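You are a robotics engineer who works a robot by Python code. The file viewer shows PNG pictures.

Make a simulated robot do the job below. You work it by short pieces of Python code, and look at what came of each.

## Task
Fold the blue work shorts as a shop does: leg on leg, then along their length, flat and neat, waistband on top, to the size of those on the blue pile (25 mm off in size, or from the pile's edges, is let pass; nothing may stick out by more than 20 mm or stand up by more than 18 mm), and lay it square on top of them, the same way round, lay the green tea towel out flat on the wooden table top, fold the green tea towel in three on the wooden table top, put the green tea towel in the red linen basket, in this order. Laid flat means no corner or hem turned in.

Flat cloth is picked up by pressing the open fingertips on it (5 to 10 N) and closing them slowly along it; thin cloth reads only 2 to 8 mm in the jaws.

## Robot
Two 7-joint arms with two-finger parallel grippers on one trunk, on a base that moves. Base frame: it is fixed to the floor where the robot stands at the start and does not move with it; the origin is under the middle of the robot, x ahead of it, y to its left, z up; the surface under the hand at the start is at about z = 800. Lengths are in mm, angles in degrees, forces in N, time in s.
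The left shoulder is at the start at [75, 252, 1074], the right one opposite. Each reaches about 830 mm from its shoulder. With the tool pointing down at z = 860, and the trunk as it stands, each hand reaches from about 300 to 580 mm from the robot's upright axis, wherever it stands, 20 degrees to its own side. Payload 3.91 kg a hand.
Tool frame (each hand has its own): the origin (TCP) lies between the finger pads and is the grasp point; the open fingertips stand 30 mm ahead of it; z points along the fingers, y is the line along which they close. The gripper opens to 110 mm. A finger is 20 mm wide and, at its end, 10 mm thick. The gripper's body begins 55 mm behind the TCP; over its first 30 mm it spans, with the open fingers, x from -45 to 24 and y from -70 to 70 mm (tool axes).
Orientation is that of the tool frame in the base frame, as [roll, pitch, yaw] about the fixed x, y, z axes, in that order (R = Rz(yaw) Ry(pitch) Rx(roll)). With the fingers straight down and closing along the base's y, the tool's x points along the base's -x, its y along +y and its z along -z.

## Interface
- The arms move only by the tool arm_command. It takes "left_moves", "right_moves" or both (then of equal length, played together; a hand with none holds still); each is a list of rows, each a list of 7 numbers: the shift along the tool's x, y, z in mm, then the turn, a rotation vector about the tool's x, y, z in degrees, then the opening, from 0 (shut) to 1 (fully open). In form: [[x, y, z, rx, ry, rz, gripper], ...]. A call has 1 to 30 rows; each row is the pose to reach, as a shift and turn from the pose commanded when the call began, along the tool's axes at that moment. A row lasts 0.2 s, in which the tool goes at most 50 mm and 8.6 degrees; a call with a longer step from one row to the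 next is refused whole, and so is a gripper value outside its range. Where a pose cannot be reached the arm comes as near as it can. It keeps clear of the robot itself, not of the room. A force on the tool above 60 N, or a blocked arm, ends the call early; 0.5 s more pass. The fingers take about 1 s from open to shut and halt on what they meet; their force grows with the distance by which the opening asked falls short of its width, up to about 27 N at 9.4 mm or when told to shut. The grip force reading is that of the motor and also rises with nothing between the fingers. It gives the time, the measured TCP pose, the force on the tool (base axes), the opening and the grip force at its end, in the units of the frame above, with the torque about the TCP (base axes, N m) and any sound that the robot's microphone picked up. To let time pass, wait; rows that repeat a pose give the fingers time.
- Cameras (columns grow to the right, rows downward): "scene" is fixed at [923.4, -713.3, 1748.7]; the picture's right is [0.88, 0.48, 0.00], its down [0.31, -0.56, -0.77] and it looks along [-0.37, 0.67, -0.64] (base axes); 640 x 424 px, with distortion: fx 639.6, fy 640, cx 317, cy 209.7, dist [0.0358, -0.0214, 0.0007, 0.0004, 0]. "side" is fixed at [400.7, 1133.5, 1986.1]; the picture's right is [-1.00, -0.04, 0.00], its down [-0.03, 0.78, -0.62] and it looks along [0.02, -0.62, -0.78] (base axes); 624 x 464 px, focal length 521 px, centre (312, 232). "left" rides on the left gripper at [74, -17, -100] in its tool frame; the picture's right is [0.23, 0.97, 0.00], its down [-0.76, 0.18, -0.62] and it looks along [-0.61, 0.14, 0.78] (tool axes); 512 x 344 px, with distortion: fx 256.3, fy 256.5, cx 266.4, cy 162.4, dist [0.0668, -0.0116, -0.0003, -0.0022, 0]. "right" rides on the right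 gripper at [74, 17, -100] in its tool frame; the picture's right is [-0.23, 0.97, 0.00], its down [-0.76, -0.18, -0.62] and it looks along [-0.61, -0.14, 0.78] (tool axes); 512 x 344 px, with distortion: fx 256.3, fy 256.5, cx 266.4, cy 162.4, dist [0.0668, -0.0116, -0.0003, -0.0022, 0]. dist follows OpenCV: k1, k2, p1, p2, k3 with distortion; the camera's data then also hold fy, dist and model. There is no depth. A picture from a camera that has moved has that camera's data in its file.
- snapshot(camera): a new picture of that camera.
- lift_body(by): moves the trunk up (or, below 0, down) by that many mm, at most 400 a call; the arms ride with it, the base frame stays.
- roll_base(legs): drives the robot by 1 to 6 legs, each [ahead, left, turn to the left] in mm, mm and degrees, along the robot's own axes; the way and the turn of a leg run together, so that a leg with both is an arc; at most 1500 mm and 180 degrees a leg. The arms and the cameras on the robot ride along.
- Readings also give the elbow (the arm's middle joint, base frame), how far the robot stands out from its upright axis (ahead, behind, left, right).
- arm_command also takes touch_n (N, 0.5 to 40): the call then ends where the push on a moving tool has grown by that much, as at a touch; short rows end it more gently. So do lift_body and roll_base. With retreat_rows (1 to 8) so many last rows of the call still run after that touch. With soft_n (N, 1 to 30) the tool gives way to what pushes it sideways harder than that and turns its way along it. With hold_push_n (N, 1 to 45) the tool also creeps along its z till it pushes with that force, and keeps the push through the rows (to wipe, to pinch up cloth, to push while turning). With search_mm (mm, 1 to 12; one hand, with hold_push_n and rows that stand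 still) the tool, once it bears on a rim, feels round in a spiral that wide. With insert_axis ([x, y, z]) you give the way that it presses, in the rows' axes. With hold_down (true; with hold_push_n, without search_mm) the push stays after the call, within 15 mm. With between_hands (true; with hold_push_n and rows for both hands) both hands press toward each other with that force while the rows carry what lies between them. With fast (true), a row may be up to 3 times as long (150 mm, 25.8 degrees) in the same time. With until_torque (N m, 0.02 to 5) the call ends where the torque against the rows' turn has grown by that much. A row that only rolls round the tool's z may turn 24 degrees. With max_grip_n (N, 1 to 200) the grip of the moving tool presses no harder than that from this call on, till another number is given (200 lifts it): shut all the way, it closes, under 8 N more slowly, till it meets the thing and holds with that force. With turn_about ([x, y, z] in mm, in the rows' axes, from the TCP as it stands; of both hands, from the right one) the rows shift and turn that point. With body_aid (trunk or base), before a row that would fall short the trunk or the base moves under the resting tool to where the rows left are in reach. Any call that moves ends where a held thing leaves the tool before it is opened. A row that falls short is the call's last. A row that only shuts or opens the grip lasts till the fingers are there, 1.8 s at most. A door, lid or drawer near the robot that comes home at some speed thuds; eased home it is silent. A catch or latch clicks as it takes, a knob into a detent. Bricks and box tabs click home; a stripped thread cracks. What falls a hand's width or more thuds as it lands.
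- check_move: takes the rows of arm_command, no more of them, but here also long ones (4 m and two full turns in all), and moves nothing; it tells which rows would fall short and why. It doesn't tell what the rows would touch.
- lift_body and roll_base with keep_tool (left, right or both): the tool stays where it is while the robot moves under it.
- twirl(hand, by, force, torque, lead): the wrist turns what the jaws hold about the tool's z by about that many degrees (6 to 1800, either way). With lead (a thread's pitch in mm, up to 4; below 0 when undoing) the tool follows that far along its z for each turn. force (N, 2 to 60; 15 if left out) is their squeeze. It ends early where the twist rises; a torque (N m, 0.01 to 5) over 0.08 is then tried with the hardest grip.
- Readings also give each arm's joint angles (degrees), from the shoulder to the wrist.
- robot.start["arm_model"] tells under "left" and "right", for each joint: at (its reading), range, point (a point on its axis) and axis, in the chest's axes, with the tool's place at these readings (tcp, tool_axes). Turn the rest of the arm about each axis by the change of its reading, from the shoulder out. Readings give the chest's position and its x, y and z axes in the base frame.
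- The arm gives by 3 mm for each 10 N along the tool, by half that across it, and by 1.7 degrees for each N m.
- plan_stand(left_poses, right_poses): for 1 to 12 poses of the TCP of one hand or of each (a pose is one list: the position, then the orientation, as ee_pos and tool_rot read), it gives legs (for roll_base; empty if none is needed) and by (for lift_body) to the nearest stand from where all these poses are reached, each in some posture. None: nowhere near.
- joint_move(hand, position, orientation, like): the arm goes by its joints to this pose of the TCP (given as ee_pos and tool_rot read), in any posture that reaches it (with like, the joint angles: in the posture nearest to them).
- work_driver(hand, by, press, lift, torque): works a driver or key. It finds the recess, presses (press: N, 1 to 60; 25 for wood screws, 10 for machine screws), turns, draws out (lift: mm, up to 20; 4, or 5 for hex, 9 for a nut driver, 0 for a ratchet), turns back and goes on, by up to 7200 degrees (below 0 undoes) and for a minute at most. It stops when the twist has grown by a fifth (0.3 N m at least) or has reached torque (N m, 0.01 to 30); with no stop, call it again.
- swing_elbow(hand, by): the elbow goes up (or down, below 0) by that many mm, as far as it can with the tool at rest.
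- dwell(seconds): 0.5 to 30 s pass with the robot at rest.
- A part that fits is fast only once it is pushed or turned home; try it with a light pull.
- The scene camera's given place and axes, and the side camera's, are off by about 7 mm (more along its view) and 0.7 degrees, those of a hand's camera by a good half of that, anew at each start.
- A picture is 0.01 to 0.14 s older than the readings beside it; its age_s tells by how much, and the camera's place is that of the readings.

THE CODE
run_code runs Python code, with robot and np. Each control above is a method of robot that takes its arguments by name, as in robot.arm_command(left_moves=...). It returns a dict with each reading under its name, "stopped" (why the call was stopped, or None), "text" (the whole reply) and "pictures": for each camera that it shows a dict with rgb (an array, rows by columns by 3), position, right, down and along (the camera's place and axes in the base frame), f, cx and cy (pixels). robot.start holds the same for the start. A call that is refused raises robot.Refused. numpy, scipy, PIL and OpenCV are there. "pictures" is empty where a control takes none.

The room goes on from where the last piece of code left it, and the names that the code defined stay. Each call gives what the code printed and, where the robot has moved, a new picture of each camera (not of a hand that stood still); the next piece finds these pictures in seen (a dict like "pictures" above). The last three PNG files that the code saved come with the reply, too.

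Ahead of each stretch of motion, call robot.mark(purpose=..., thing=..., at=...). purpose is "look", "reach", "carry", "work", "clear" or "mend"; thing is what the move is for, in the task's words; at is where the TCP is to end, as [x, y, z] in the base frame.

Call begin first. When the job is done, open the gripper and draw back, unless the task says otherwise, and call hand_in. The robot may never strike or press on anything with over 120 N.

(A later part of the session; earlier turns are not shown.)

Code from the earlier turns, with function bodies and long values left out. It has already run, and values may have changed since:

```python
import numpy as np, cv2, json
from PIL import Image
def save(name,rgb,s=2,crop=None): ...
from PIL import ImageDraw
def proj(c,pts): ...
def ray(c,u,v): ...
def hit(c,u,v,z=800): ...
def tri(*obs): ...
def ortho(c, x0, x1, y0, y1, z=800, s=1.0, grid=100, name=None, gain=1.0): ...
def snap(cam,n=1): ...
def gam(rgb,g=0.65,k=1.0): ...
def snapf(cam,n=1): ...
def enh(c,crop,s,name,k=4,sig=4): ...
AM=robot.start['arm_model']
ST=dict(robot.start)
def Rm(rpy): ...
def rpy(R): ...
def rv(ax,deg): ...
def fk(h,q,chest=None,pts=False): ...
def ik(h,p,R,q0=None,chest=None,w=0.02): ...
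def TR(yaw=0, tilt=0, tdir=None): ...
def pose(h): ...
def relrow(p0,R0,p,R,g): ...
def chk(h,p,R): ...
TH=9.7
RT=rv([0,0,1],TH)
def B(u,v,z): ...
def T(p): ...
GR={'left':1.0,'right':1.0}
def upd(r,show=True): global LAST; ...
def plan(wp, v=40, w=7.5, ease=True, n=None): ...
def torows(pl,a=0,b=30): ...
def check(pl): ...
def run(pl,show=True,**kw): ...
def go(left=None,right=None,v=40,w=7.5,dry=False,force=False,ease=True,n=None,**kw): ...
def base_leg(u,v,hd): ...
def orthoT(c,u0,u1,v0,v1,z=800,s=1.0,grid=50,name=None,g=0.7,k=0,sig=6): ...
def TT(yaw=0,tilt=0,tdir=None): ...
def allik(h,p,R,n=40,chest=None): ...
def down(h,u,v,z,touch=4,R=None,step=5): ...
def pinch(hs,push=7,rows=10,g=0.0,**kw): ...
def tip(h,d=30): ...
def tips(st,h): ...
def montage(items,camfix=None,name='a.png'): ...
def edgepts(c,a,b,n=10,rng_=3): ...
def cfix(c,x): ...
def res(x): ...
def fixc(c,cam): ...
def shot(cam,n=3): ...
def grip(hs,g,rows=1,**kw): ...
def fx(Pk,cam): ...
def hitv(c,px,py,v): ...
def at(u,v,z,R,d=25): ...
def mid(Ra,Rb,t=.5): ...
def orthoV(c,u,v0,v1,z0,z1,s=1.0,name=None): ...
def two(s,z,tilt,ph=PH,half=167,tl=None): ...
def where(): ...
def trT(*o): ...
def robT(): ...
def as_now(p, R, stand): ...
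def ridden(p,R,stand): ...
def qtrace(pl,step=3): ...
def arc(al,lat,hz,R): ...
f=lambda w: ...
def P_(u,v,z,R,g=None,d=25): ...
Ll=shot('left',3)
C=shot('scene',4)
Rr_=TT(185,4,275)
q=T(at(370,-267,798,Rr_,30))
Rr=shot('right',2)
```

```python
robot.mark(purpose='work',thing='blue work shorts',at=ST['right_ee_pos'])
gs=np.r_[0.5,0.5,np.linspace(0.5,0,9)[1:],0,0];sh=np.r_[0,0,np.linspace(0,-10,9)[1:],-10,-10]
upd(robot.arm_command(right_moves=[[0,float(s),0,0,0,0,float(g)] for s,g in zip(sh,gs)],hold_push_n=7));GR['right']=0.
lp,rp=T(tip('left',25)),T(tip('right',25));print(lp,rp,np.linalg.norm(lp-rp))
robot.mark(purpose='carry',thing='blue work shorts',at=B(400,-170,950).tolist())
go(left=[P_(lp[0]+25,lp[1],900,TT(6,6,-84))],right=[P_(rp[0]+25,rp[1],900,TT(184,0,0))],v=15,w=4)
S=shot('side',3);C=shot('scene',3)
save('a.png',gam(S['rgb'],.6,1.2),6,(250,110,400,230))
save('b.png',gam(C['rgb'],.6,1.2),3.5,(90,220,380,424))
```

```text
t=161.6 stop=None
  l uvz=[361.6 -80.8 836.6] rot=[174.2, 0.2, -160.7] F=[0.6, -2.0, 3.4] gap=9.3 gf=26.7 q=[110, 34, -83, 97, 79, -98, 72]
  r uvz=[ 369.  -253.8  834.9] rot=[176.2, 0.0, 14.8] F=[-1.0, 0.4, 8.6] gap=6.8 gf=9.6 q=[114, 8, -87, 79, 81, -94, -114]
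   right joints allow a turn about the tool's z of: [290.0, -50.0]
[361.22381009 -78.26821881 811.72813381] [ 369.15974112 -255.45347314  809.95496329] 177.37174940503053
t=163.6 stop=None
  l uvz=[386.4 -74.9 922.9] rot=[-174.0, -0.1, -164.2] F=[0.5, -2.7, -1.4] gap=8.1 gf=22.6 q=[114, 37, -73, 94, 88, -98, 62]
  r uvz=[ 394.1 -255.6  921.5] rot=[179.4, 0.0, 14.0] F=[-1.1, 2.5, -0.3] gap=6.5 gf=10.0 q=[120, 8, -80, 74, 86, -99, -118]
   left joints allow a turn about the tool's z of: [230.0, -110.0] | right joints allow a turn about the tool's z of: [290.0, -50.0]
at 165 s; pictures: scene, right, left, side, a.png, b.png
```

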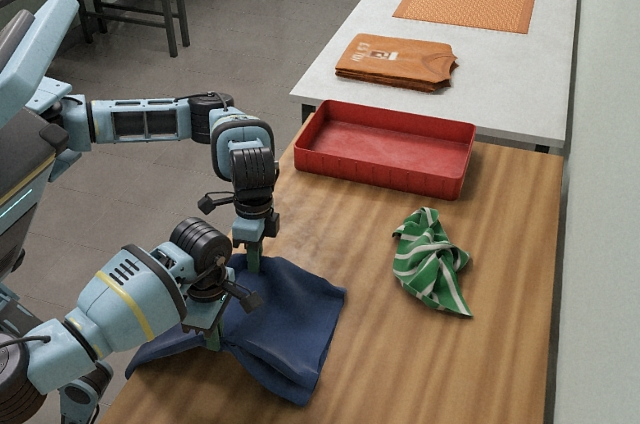

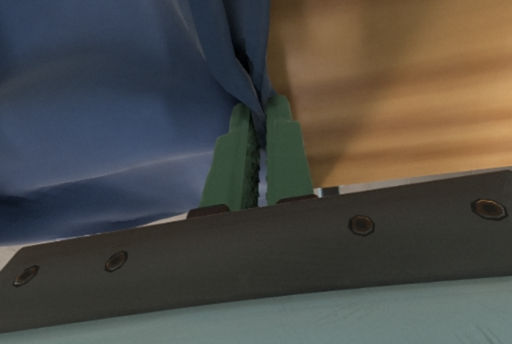

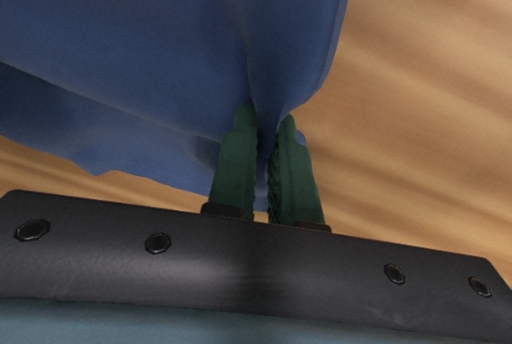

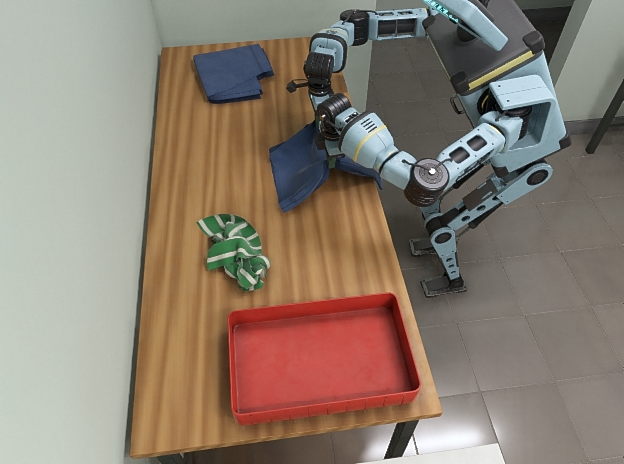

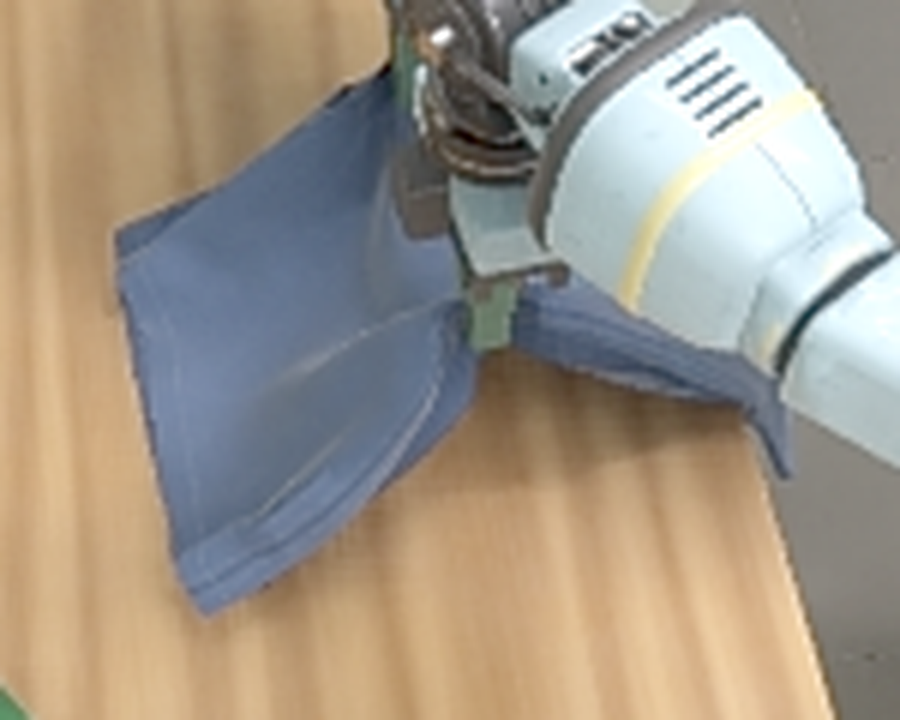

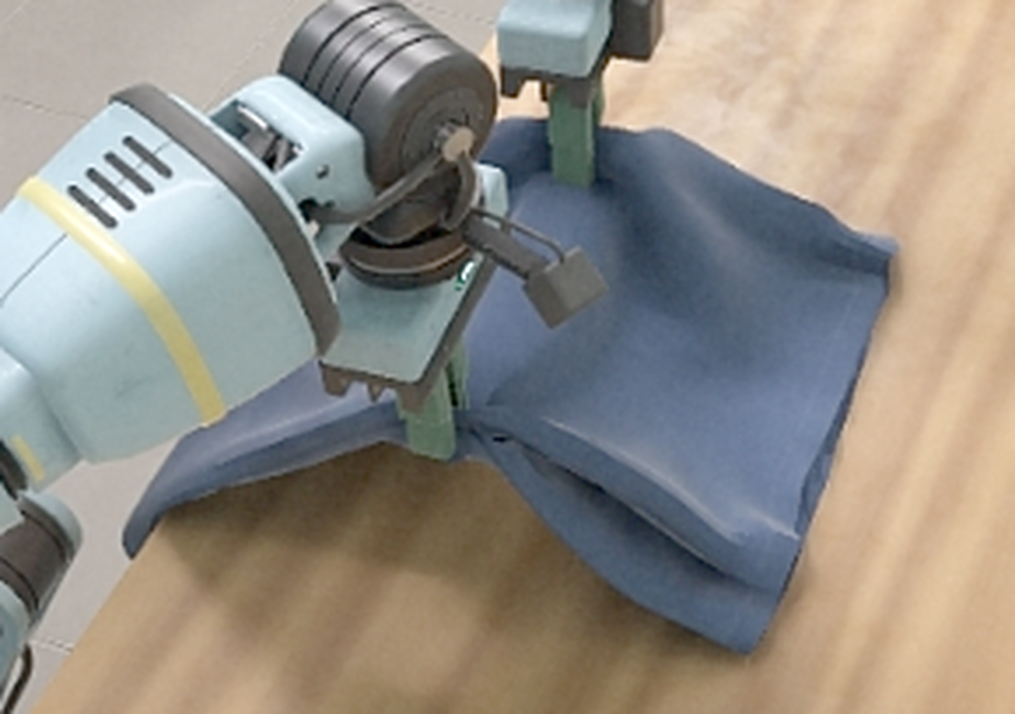

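```python
go(left=[P_(410,-79,1095,TT(4,10,-70))],right=[P_(420,-256,1095,TT(184,6,0))],v=22,w=4)
upd(robot.dwell(seconds=1.5))
S=shot('side',2);C=shot('scene',2)
save('a.png',gam(S['rgb'],.6,1.2),6,(250,60,400,220))
save('b.png',gam(C['rgb'],.6,1.2),3.5,(90,170,380,424))
```

```text
t=167.3 stop=None
  l uvz=[ 408.9  -75.4 1120.4] rot=[-170.8, 2.7, -166.1] F=[0.3, -0.7, -1.8] gap=8.1 gf=23.3 q=[140, 31, -78, 75, 105, -106, 54]
  r uvz=[ 418.2 -257.1 1120.1] rot=[-179.9, -6.0, 13.5] F=[-0.9, 0.4, -0.6] gap=6.5 gf=9.0 q=[143, 1, -81, 55, 98, -106, -128]
   left joints allow a turn about the tool's z of: [220.0, -120.0] | right joints allow a turn about the tool's z of: [300.0, -40.0]
t=168.9 stop=None
  l uvz=[ 409.1  -75.2 1120. ] rot=[-170.8, 2.7, -166.1] F=[0.3, -0.7, -1.8] gap=8.1 gf=23.1 q=[140, 31, -78, 75, 105, -106, 54]
  r uvz=[ 418.1 -256.9 1120. ] rot=[-180.0, -6.1, 13.5] F=[-1.0, 0.6, -0.7] gap=6.5 gf=9.2 q=[143, 1, -81, 55, 98, -106, -128]
at 170 s; pictures: scene, right, left, side, a.png, b.png
```

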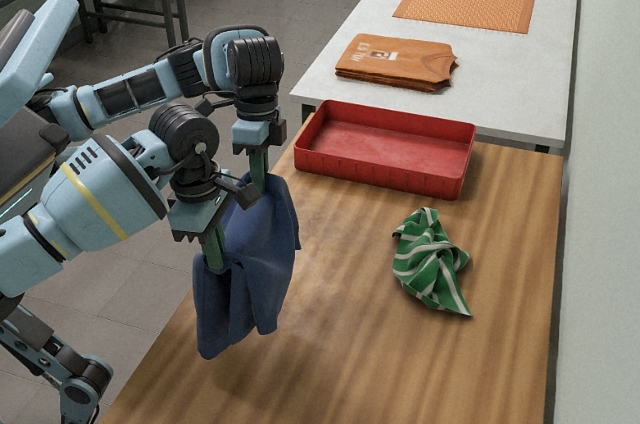

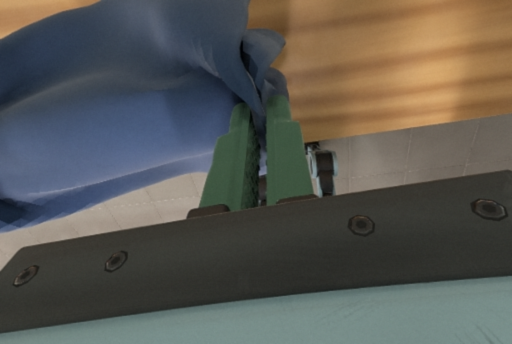

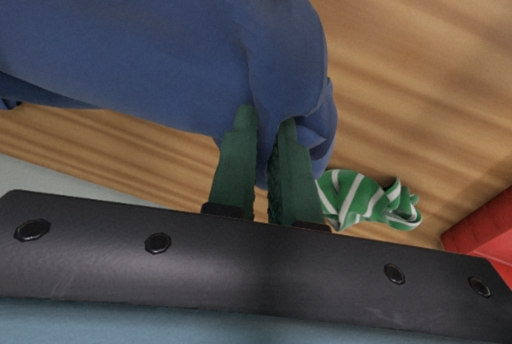

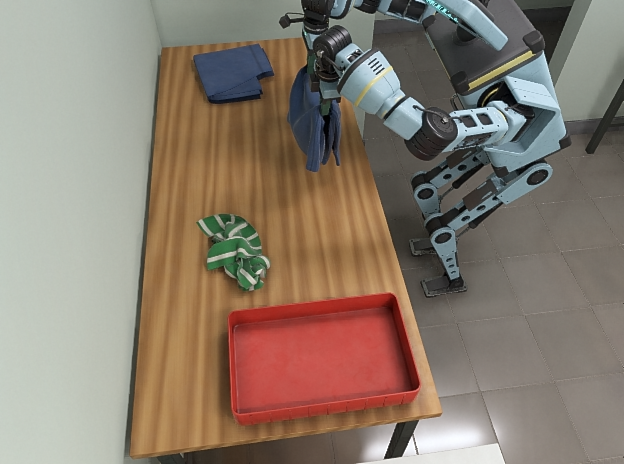

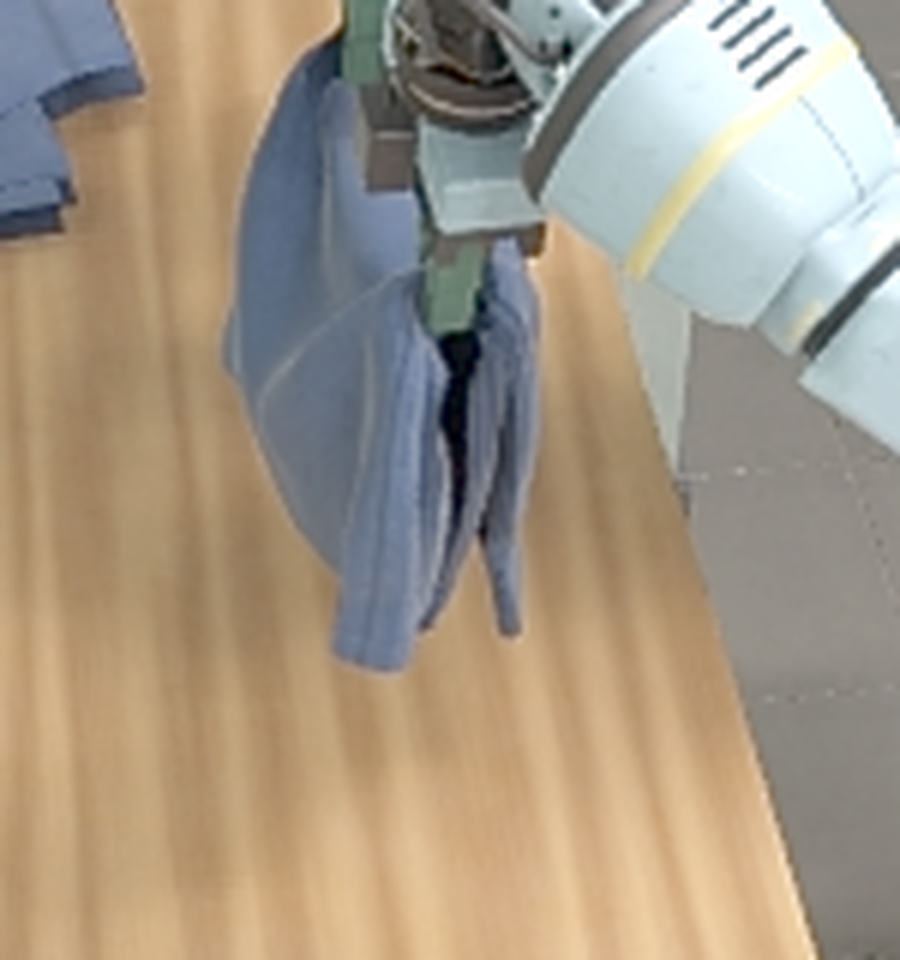

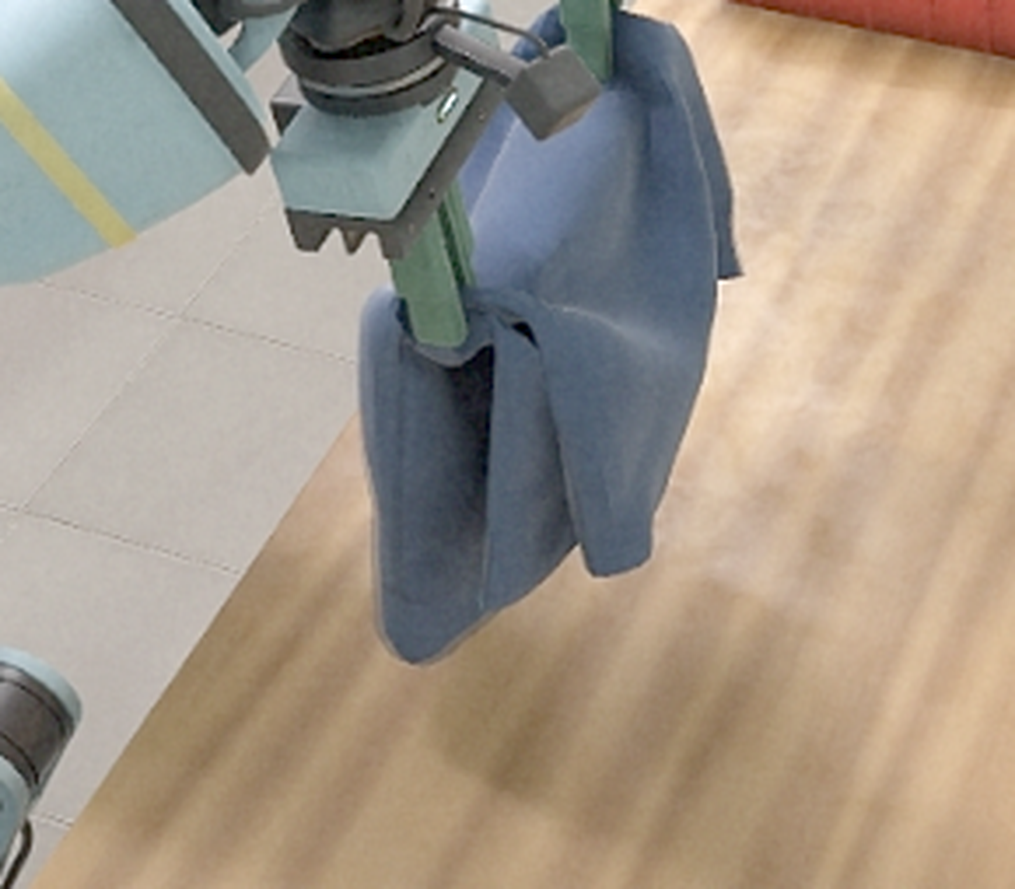

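```python
print('waist centre low',hitv(C,210,359,-268).round(0),'leg inner low',hitv(C,265,334,-262).round(0))
print('waist corner',hitv(S,335,166,-100).round(0),'hem corner',hitv(S,312,171,-45).round(0))
for nm,px,v in(('knee',(432,245),-254+110),('hip',(541,175),-254+190),('torso low front',(497,177),-254+180),('torso top front',(452,97),-254+170),('toe',(425,291),-254+150)): print(nm,(hitv(S,*px,v)-[-162,-254,0]).round(0))
CH0=(np.array([58.,0,1085.]),np.array(robot.start['chest axes']).T)
def chest_at(st):
    Rz=rv([0,0,1],TH+st[2]);return B(st[0],st[1],0)+Rz@CH0[0],Rz@CH0[1]
PF=np.array([808.,-806.]);PY=11.4;pa=np.array([np.cos(np.radians(PY)),np.sin(np.radians(PY))]);pn=np.array([-pa[1],pa[0]])
def pp(s,lat): return PF-pa*s+pn*lat
def padsAt(s,z,lean_l,lean_r):
    Rl=TT(PY,*lean_l);Rr_=TT(180+PY,*lean_r)
    return P_(*pp(s,214),z,Rl),P_(*pp(s,36),z,Rr_)
def evalcfg(st,cfg,q0):
    ch=chest_at(st);out=[]
    for h,(p,R,_),q in zip(('left','right'),cfg,q0):
        q,e,a=ik(h,p,R,q,ch);rg=np.array(AM[h]['range']);J=fk(h,q,ch,True)[2]
        out.append((q,e,np.min(np.minimum(q-rg[:,0],rg[:,1]-q)),T(J[3]),T(J[5])))
    return out
qs=(np.array([125,5,-85,50,80,-75,55.]),np.array([130,5,-95,50,90,-90,-140.]))
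for st in[(120,-400,-10),(120,-450,-10),(120,-400,-20),(140,-430,-15),(100,-450,-20),(100,-480,-10),(140,-380,-22)]:
    o=evalcfg(st,padsAt(14,852,(28,-35),(16,-20)),qs)
    print(st,[(x[0].round(0).tolist(),round(x[1],1),round(x[2])) for x in o],'Relb',o[1][3].round(0))
```

```text
waist centre low [ 390. -268.  865.] leg inner low [ 494. -262.  962.]
waist corner [ 366. -100.  854.] hem corner [445. -45. 896.]
knee [113. 110. 327.]
hip [-152.  190.  760.]
torso low front [ -6. 180. 761.]
torso top front [ 213.  170. 1089.]
toe [104. 150.  49.]
(120, -400, -10) [([117.0, -0.0, -88.0, 64.0, 66.0, -68.0, 90.0], np.float64(0.0), 23), ([123.0, 27.0, -98.0, 58.0, 84.0, -73.0, -168.0], np.float64(0.0), 4)] Relb [ 435. -836. 1081.]
(120, -450, -10) [([116.0, 9.0, -87.0, 76.0, 65.0, -70.0, 91.0], np.float64(0.0), 32), ([124.0, 23.0, -98.0, 61.0, 83.0, -74.0, -162.0], np.float64(0.0), 10)] Relb [ 446. -867. 1083.]
(120, -400, -20) [([115.0, 16.0, -87.0, 80.0, 62.0, -72.0, 98.0], np.float64(0.0), 39), ([125.0, 9.0, -106.0, 46.0, 90.0, -67.0, -169.0], np.float64(11.5), 3)] Relb [ 410. -797. 1090.]
(140, -430, -15) [([115.0, 14.0, -87.0, 84.0, 62.0, -73.0, 99.0], np.float64(0.0), 37), ([124.0, 19.0, -98.0, 59.0, 84.0, -74.0, -165.0], np.float64(0.0), 7)] Relb [ 440. -853. 1082.]
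(100, -450, -20) [([115.0, 24.0, -86.0, 85.0, 63.0, -72.0, 95.0], np.float64(0.0), 43), ([124.0, 1.0, -104.0, 38.0, 90.0, -68.0, -169.0], np.float64(13.1), 3)] Relb [ 406. -803. 1083.]
(100, -480, -10) [([116.0, 13.0, -87.0, 76.0, 66.0, -69.0, 88.0], np.float64(0.0), 36), ([123.0, 16.0, -98.0, 52.0, 84.0, -74.0, -164.0], np.float64(0.0), 8)] Relb [ 443. -859. 1081.]
(140, -380, -22) [([115.0, 17.0, -86.0, 83.0, 61.0, -75.0, 103.0], np.float64(0.0), 40), ([126.0, 10.0, -106.0, 50.0, 90.0, -67.0, -169.0], np.float64(10.8), 3)] Relb [ 411. -795. 1093.]
at 170 s; pictures: none, as the robot has not moved
```

```python
S=shot('side',6)
print('far jamb foot',T(hit(S,534,137.7,0)).round(0),T(hit(S,523,122,0)).round(0),'leg',T(hit(S,590,153,0)).round(0))
j=T(hit(S,534,137.7,0));print('skirting top',hitv(S,537,125,j[1]).round(0))
for z in(60,80,100): print(z,T(hit(S,364,142,z)).round(0))
for v in(-940,-1000,-1060,-1120): print(v,[hitv(S,*p,v).round(0) for p in((373,20),(366,100),(364,140))],hitv(S,157,20,v).round(0),hitv(S,162,46,v).round(0))
enh(S,(340,0,624,170),4,'a.png',k=1,sig=6)
enh(S,(130,0,230,110),6,'b.png',k=2,sig=6)
```

```text
far jamb foot [ -964. -1050.    -0.] [ -956. -1191.     0.] leg [-1221.  -887.     0.]
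skirting top [ -949. -1050.    93.]
60 [   19. -1077.    60.]
80 [   25. -1055.    80.]
100 [   31. -1033.   100.]
-940 [array([  70., -940.,  846.]), array([  67., -940.,  445.]), array([  57., -940.,  197.])] [ 934. -940.  910.] [ 939. -940.  799.]
-1000 [array([   54., -1000.,   812.]), array([   51., -1000.,   399.]), array([   41., -1000.,   144.])] [  944. -1000.   878.] [  950. -1000.   764.]
-1060 [array([   39., -1060.,   778.]), array([   35., -1060.,   353.]), array([   25., -1060.,    90.])] [  955. -1060.   846.] [  960. -1060.   728.]
-1120 [array([   23., -1120.,   744.]), array([   20., -1120.,   307.]), array([    9., -1120.,    36.])] [  965. -1120.   814.] [  971. -1120.   693.]
at 172 s; pictures: a.png, b.png
```

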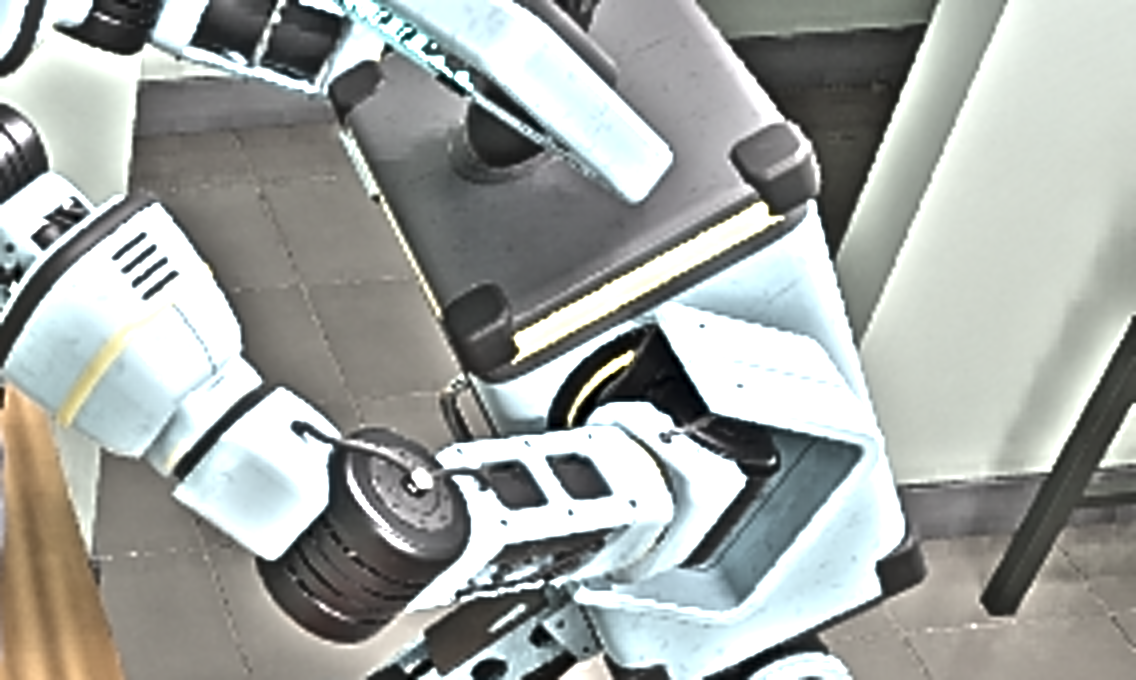

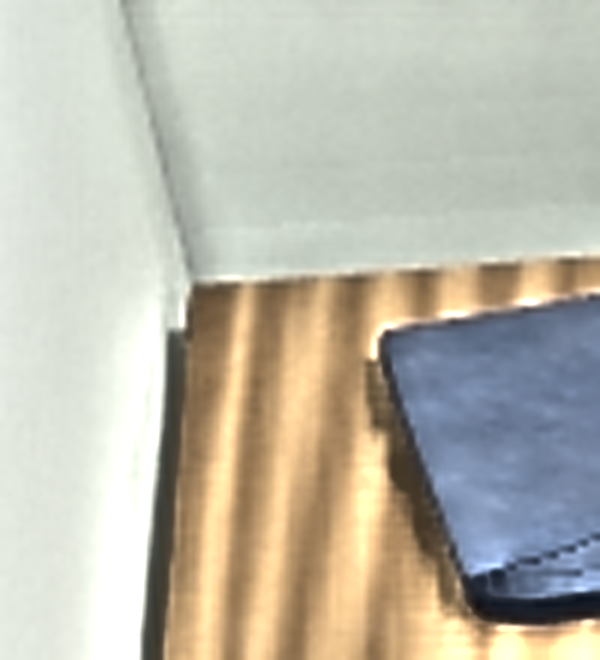

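```python
def base_leg(u,v,hd):
    x,y,h=ST['robot x, y, heading'];d=rv([0,0,1],-h)@(B(u,v,0)-np.array([x,y,0]));t=TH+hd-h
    k=1 if abs(t)<.01 else np.radians(t/2)/np.sin(np.radians(t/2));d=rv([0,0,1],-t/2)@d*k
    return [float(d[0]),float(d[1]),float(t)]
def padsAt(s,z,lean_l,lean_r,dl=0,yr=180):
    return P_(*pp(s,214+dl),z,TT(PY-5,*lean_l)),P_(*pp(s,36+dl),z,TT(yr,*lean_r))
LEANL,LEANR=(28,-38),(16,-25)
for st in[(125,-360,-14),(125,-380,-10),(130,-340,-12),(130,-360,-8),(130,-400,-12)]:
    q=qs;print(st)
    for s_,z in((70,905),(14,856)):
        o=evalcfg(st,padsAt(s_,z,LEANL,LEANR),q);q=[x[0] for x in o]
        print('   ',[(x[0].round(0).astype(int).tolist(),round(float(x[1]),1),round(x[2])) for x in o],'Relb',o[1][3].round(0),'wrists',round(np.linalg.norm(o[0][4]-o[1][4])))
```

```text
(125, -360, -14)
    [([122, 0, -87, 74, 67, -75, 96], 0.0, 23), ([129, 33, -96, 70, 85, -79, -157], 0.0, 15)] Relb [ 383. -847. 1108.] wrists 221
    [([117, 0, -88, 63, 67, -68, 87], 0.0, 23), ([123, 21, -96, 48, 85, -74, -166], 0.0, 6)] Relb [ 428. -787. 1078.] wrists 221
(125, -380, -10)
    [([122, -2, -87, 73, 68, -75, 94], 0.0, 21), ([129, 39, -97, 77, 84, -80, -152], 0.0, 20)] Relb [ 392. -874. 1109.] wrists 221
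    [([117, -3, -88, 61, 68, -67, 84], 0.0, 20), ([124, 28, -97, 58, 83, -75, -158], 0.0, 14)] Relb [ 435. -824. 1082.] wrists 221
(130, -340, -12)
    [([122, -7, -87, 66, 69, -74, 94], 0.0, 16), ([129, 39, -96, 72, 84, -79, -158], 0.0, 14)] Relb [ 381. -842. 1107.] wrists 221
    [([117, -8, -89, 54, 68, -67, 84], 0.0, 15), ([123, 27, -96, 52, 84, -74, -165], 0.0, 7)] Relb [ 428. -789. 1080.] wrists 221
(130, -360, -8)
    [([122, -9, -87, 66, 69, -73, 92], 0.0, 14), ([130, 45, -97, 80, 83, -80, -153], 0.0, 19)] Relb [ 390. -869. 1108.] wrists 221
    [([117, -11, -88, 52, 69, -66, 81], 0.0, 12), ([124, 34, -97, 62, 83, -74, -158], 0.0, 14)] Relb [ 435. -823. 1083.] wrists 221
(130, -400, -12)
    [([121, 5, -86, 82, 67, -76, 97], 0.0, 28), ([129, 35, -97, 77, 84, -80, -149], 0.0, 23)] Relb [ 397. -885. 1111.] wrists 221
    [([117, 4, -88, 71, 66, -69, 88], 0.0, 27), ([124, 24, -97, 58, 83, -75, -156], 0.0, 16)] Relb [ 438. -834. 1082.] wrists 221
at 172 s; pictures: none, as the robot has not moved
```

```python
SF=(125,-365,-13)
def stand_for(s,dl=0): 
    c=np.array(SF[:2])-pa*(s-70)+pn*dl;return (c[0],c[1],SF[2])
robot.mark(purpose='carry',thing='blue work shorts',at=padsAt(14,856,LEANL,LEANR)[1][0].tolist())
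upd(robot.roll_base(legs=[base_leg(*stand_for(690,12))]));where()
Lp,Rp=padsAt(690,908,LEANL,LEANR,12)
lp,rp=T(tip('left',25)),T(tip('right',25))
Lm=(0.5*(pose('left')[0]+Lp[0])+[0,0,45],mid(pose('left')[1],Lp[1]),None);Rm_=(0.5*(pose('right')[0]+Rp[0])+[0,0,45],mid(pose('right')[1],Rp[1]),None)
pl=go(left=[Lm,Lp],right=[Rm_,Rp],v=25,w=5,dry=True)
print([round(np.linalg.norm(a[0]+a[1][:,2]*25-b[0]-b[1][:,2]*25)) for a,b in zip(pl['left'],pl['right'])])
go(left=[Lm,Lp],right=[Rm_,Rp],v=25,w=5);where()
```

```text
t=175.2 stop=None
  l uvz=[ 107.6 -434.1 1120.5] rot=[-170.4, 2.8, -179.4] F=[0.1, -1.2, -1.8] gap=8.1 gf=23.3 q=[140, 31, -78, 76, 105, -105, 54]
  r uvz=[  73.9 -613.2 1120.4] rot=[-179.9, -6.1, 0.0] F=[-0.8, 0.7, -0.3] gap=6.5 gf=8.6 q=[143, 2, -81, 55, 98, -106, -128]
robot uv [-492. -472.] hd -13.5 chest [-436. -488. 1083.] elbows [ -51. -170. 1174.] [-172. -787. 1199.] [-336.0, 179.0]
rows 16 CHECK: every row is in reach
[178, 177, 176, 175, 175, 175, 175, 175, 175, 175, 176, 176, 177, 177, 178, 178]
t=179.6 stop=None
  l uvz=[  78.7 -712.3  929.3] rot=[-159.6, 19.7, -160.5] F=[0.9, -0.6, -2.2] gap=7.8 gf=22.9 q=[126, 0, -92, 72, 74, -71, 96]
  r uvz=[ 117.3 -891.1  931.4] rot=[173.1, -14.5, 10.6] F=[-0.7, 1.1, -0.3] gap=6.5 gf=9.3 q=[125, 33, -88, 68, 80, -83, -158]
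   left joints allow a turn about the tool's z of: [270.0, -80.0] | right joints allow a turn about the tool's z of: [330.0, -10.0]
robot uv [-491. -472.] hd -13.5 chest [-434. -487. 1083.] elbows [ -44. -353. 1099.] [-225. -956. 1091.] [-336.0, 179.0]
at 180 s; pictures: scene, right, left, side
```

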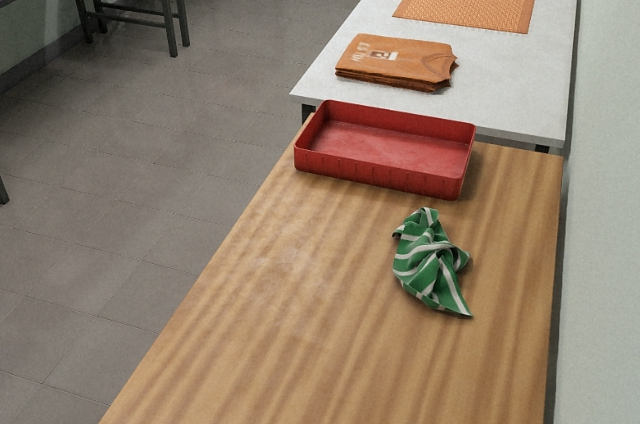

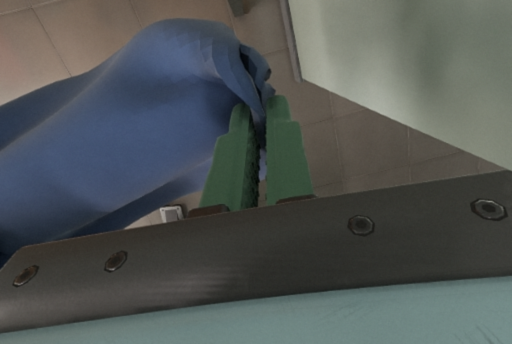

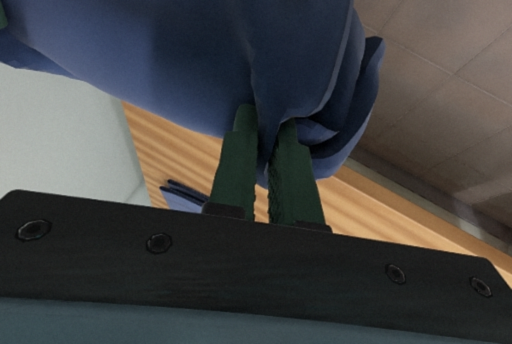

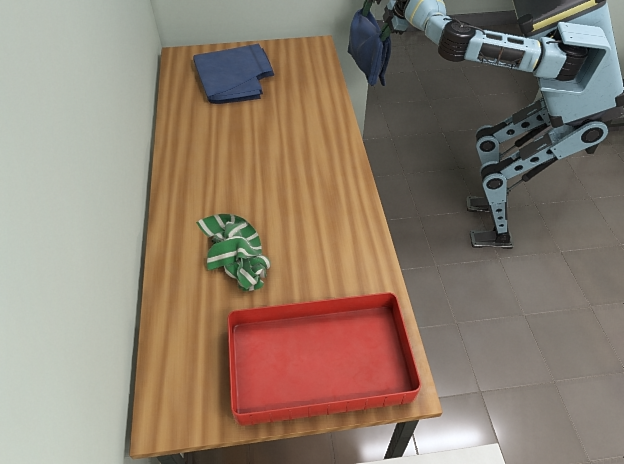

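```python
Rr=shot('right',2);S=shot('side',6);PILE2={'side':S,'left':shot('left',4),'ST':dict(ST)}
print('wall corner',trT((Rr,302,80),(S,364,141)),[T(hit(Rr,302,80,z)).round(0) for z in(0,90)])
c=T(hit(Rr,302,80,90))
if c[1]<-1030:
    upd(robot.roll_base(legs=[base_leg(*stand_for(385,5))]));where()
    print(T(tip('left',25)),T(tip('right',25)))
    S=shot('side',3);save('a.png',gam(S['rgb'],.6,1.2),6,(180,0,370,130))
```

```text
wall corner (array([   31.3, -1052.2,    90.1]), [4.6, 4.6]) [array([   24., -1068.,     0.]), array([   36., -1053.,    90.])]
t=182.8 stop=None
  l uvz=[ 380.6 -661.8  930. ] rot=[-159.6, 19.7, -160.2] F=[0.6, -0.4, -1.6] gap=7.8 gf=23.1 q=[126, 0, -92, 72, 74, -71, 96]
  r uvz=[ 419.5 -840.6  932.3] rot=[173.1, -14.5, 10.9] F=[-1.0, 1.3, -0.2] gap=6.5 gf=8.8 q=[125, 33, -88, 68, 80, -84, -158]
robot uv [-190. -422.] hd -13.2 chest [-134. -439. 1083.] elbows [ 256. -303. 1099.] [  77. -907. 1091.] [-336.0, 179.0]
[ 389.94104988 -668.98862632  907.93941537] [ 425.74159564 -843.46573644  908.27160805]
at 184 s; pictures: scene, right, left, side, a.png
```

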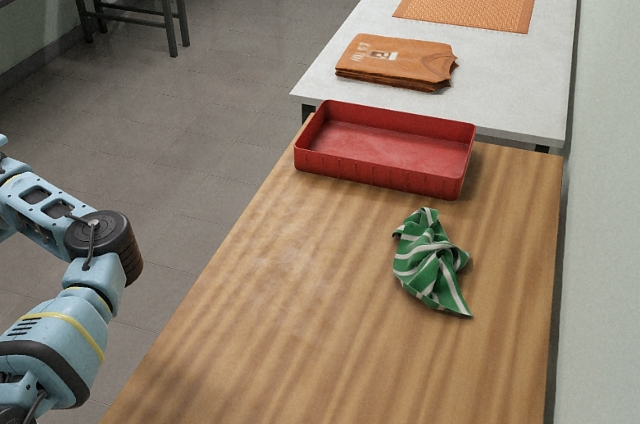

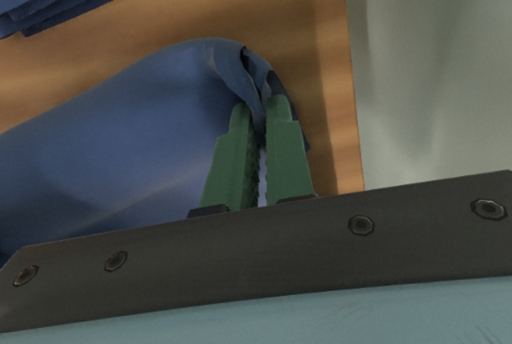

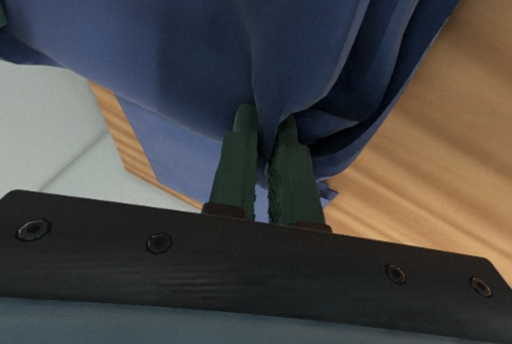

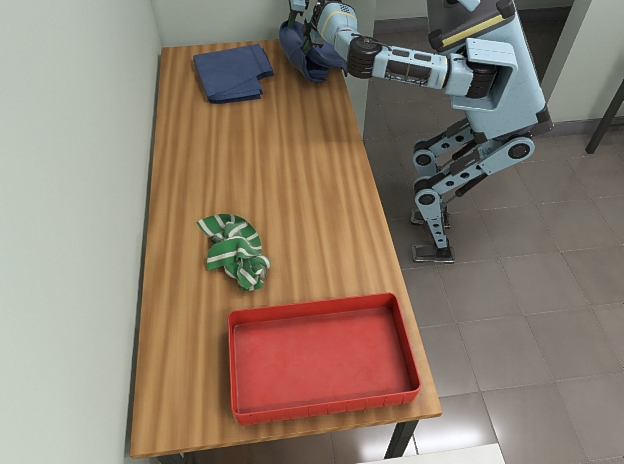

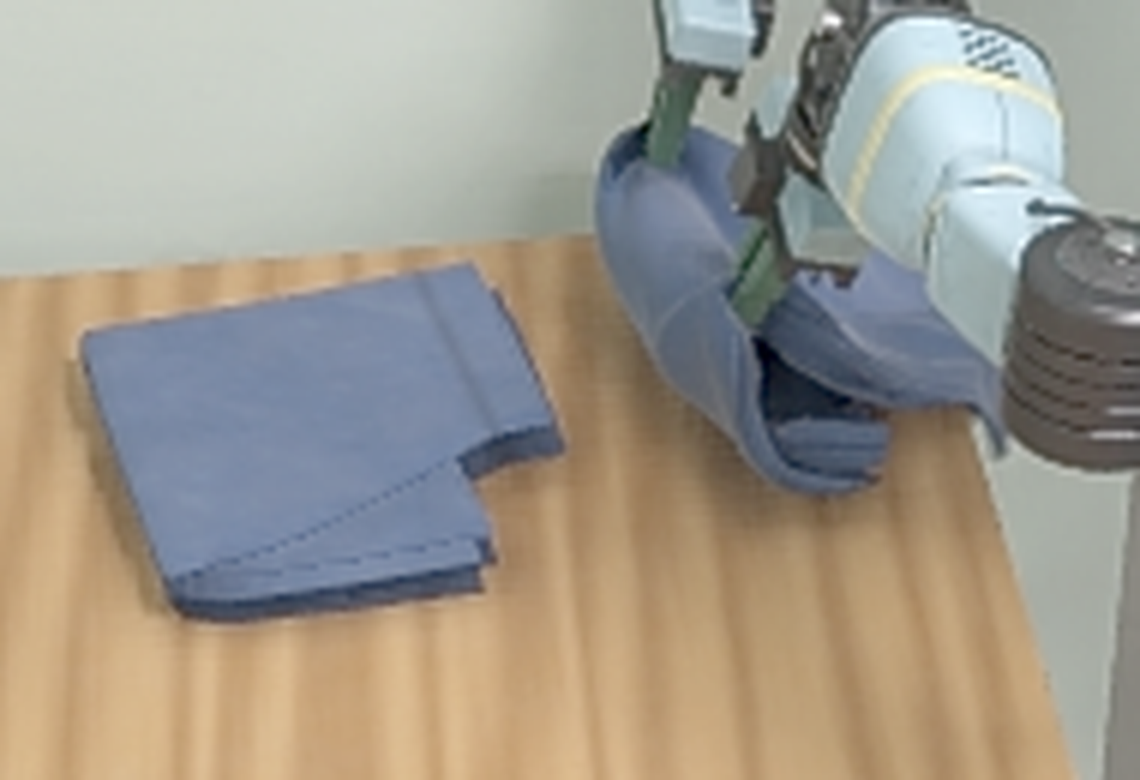

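```python
upd(robot.roll_base(legs=[base_leg(*stand_for(105,2))]));where()
def pf(p): 
    q=T(p);d=q[:2]-PF;return np.array([-(d@pa),d@pn,q[2]]).round(0)
print(pf(tip('left',25)),pf(tip('right',25)))
S=shot('side',4);Ll=shot('left',4);Rr=shot('right',4)
save('a.png',gam(S['rgb'],.6,1.2),7,(170,0,330,120))
def orthoP(c,z,name,s=2.2,k=1.5,rng=(-70,400,-70,400),outline=True):
    s0,s1,l0,l1=rng;W=int((l1-l0)*s);H=int((s1-s0)*s)
    LL,SS=np.meshgrid(l1-(np.arange(W)+.5)/s,s0+(np.arange(H)+.5)/s)
    uv_=PF[None]-SS.ravel()[:,None]*pa+LL.ravel()[:,None]*pn
    uv=proj(c,np.c_[uv_,np.full(len(uv_),z)]@RT.T).astype(np.float32)
    im=np.clip(cv2.remap(np.asarray(c.get('rgbf',c['rgb'])).astype(np.float32),uv[:,0].reshape(H,W),uv[:,1].reshape(H,W),cv2.INTER_CUBIC),0,255)
    out=255*(im/255*1.25)**.65;gg=np.log(np.clip(im.mean(2),12,None));out=out*np.exp(np.clip((gg-cv2.GaussianBlur(gg,(0,0),6*s))*k,-.5,.5))[...,None]
    I=Image.fromarray(np.clip(out,0,255).astype(np.uint8));D=ImageDraw.Draw(I,'RGBA')
    for x in range(int(np.ceil(s0/50))*50,s1+1,50): r=(x-s0)*s;D.line([(0,r),(W,r)],fill=(255,255,255,45));D.text((2,r-11),str(x),fill=(255,255,0,255))
    for y in range(int(np.ceil(l0/50))*50,l1+1,50): r=(l1-y)*s;D.line([(r,0),(r,H)],fill=(255,255,255,45));D.text((r+2,2),str(y),fill=(255,255,0,255))
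    if outline: D.line([((l1-b)*s,(a-s0)*s) for a,b in OUT+[OUT[0]]],fill=(255,40,40,200))
    I.save(name)
OUT=[(0,0),(263,0),(263,190),(205,208),(205,297),(0,277)]
orthoP(Ll,830,'b.png');orthoP(Rr,830,'c.png')
```

```text
t=186.4 stop=None
  l uvz=[ 655.2 -607.6  929.6] rot=[-159.6, 19.7, -160.0] F=[0.4, -0.6, -1.9] gap=7.8 gf=22.6 q=[126, 0, -92, 72, 74, -71, 96]
  r uvz=[ 694.6 -786.1  931.9] rot=[173.1, -14.5, 11.1] F=[-0.7, 1.5, 0.2] gap=6.5 gf=9.3 q=[125, 33, -88, 68, 80, -84, -158]
robot uv [  83. -376.] hd -12.9 chest [ 140. -386. 1082.] elbows [ 529. -250. 1099.] [ 352. -853. 1091.] [-336.0, 179.0]
[103. 216. 908.] [102.  38. 908.]
at 186 s; pictures: scene, right, left, side, a.png, b.png, c.png
```

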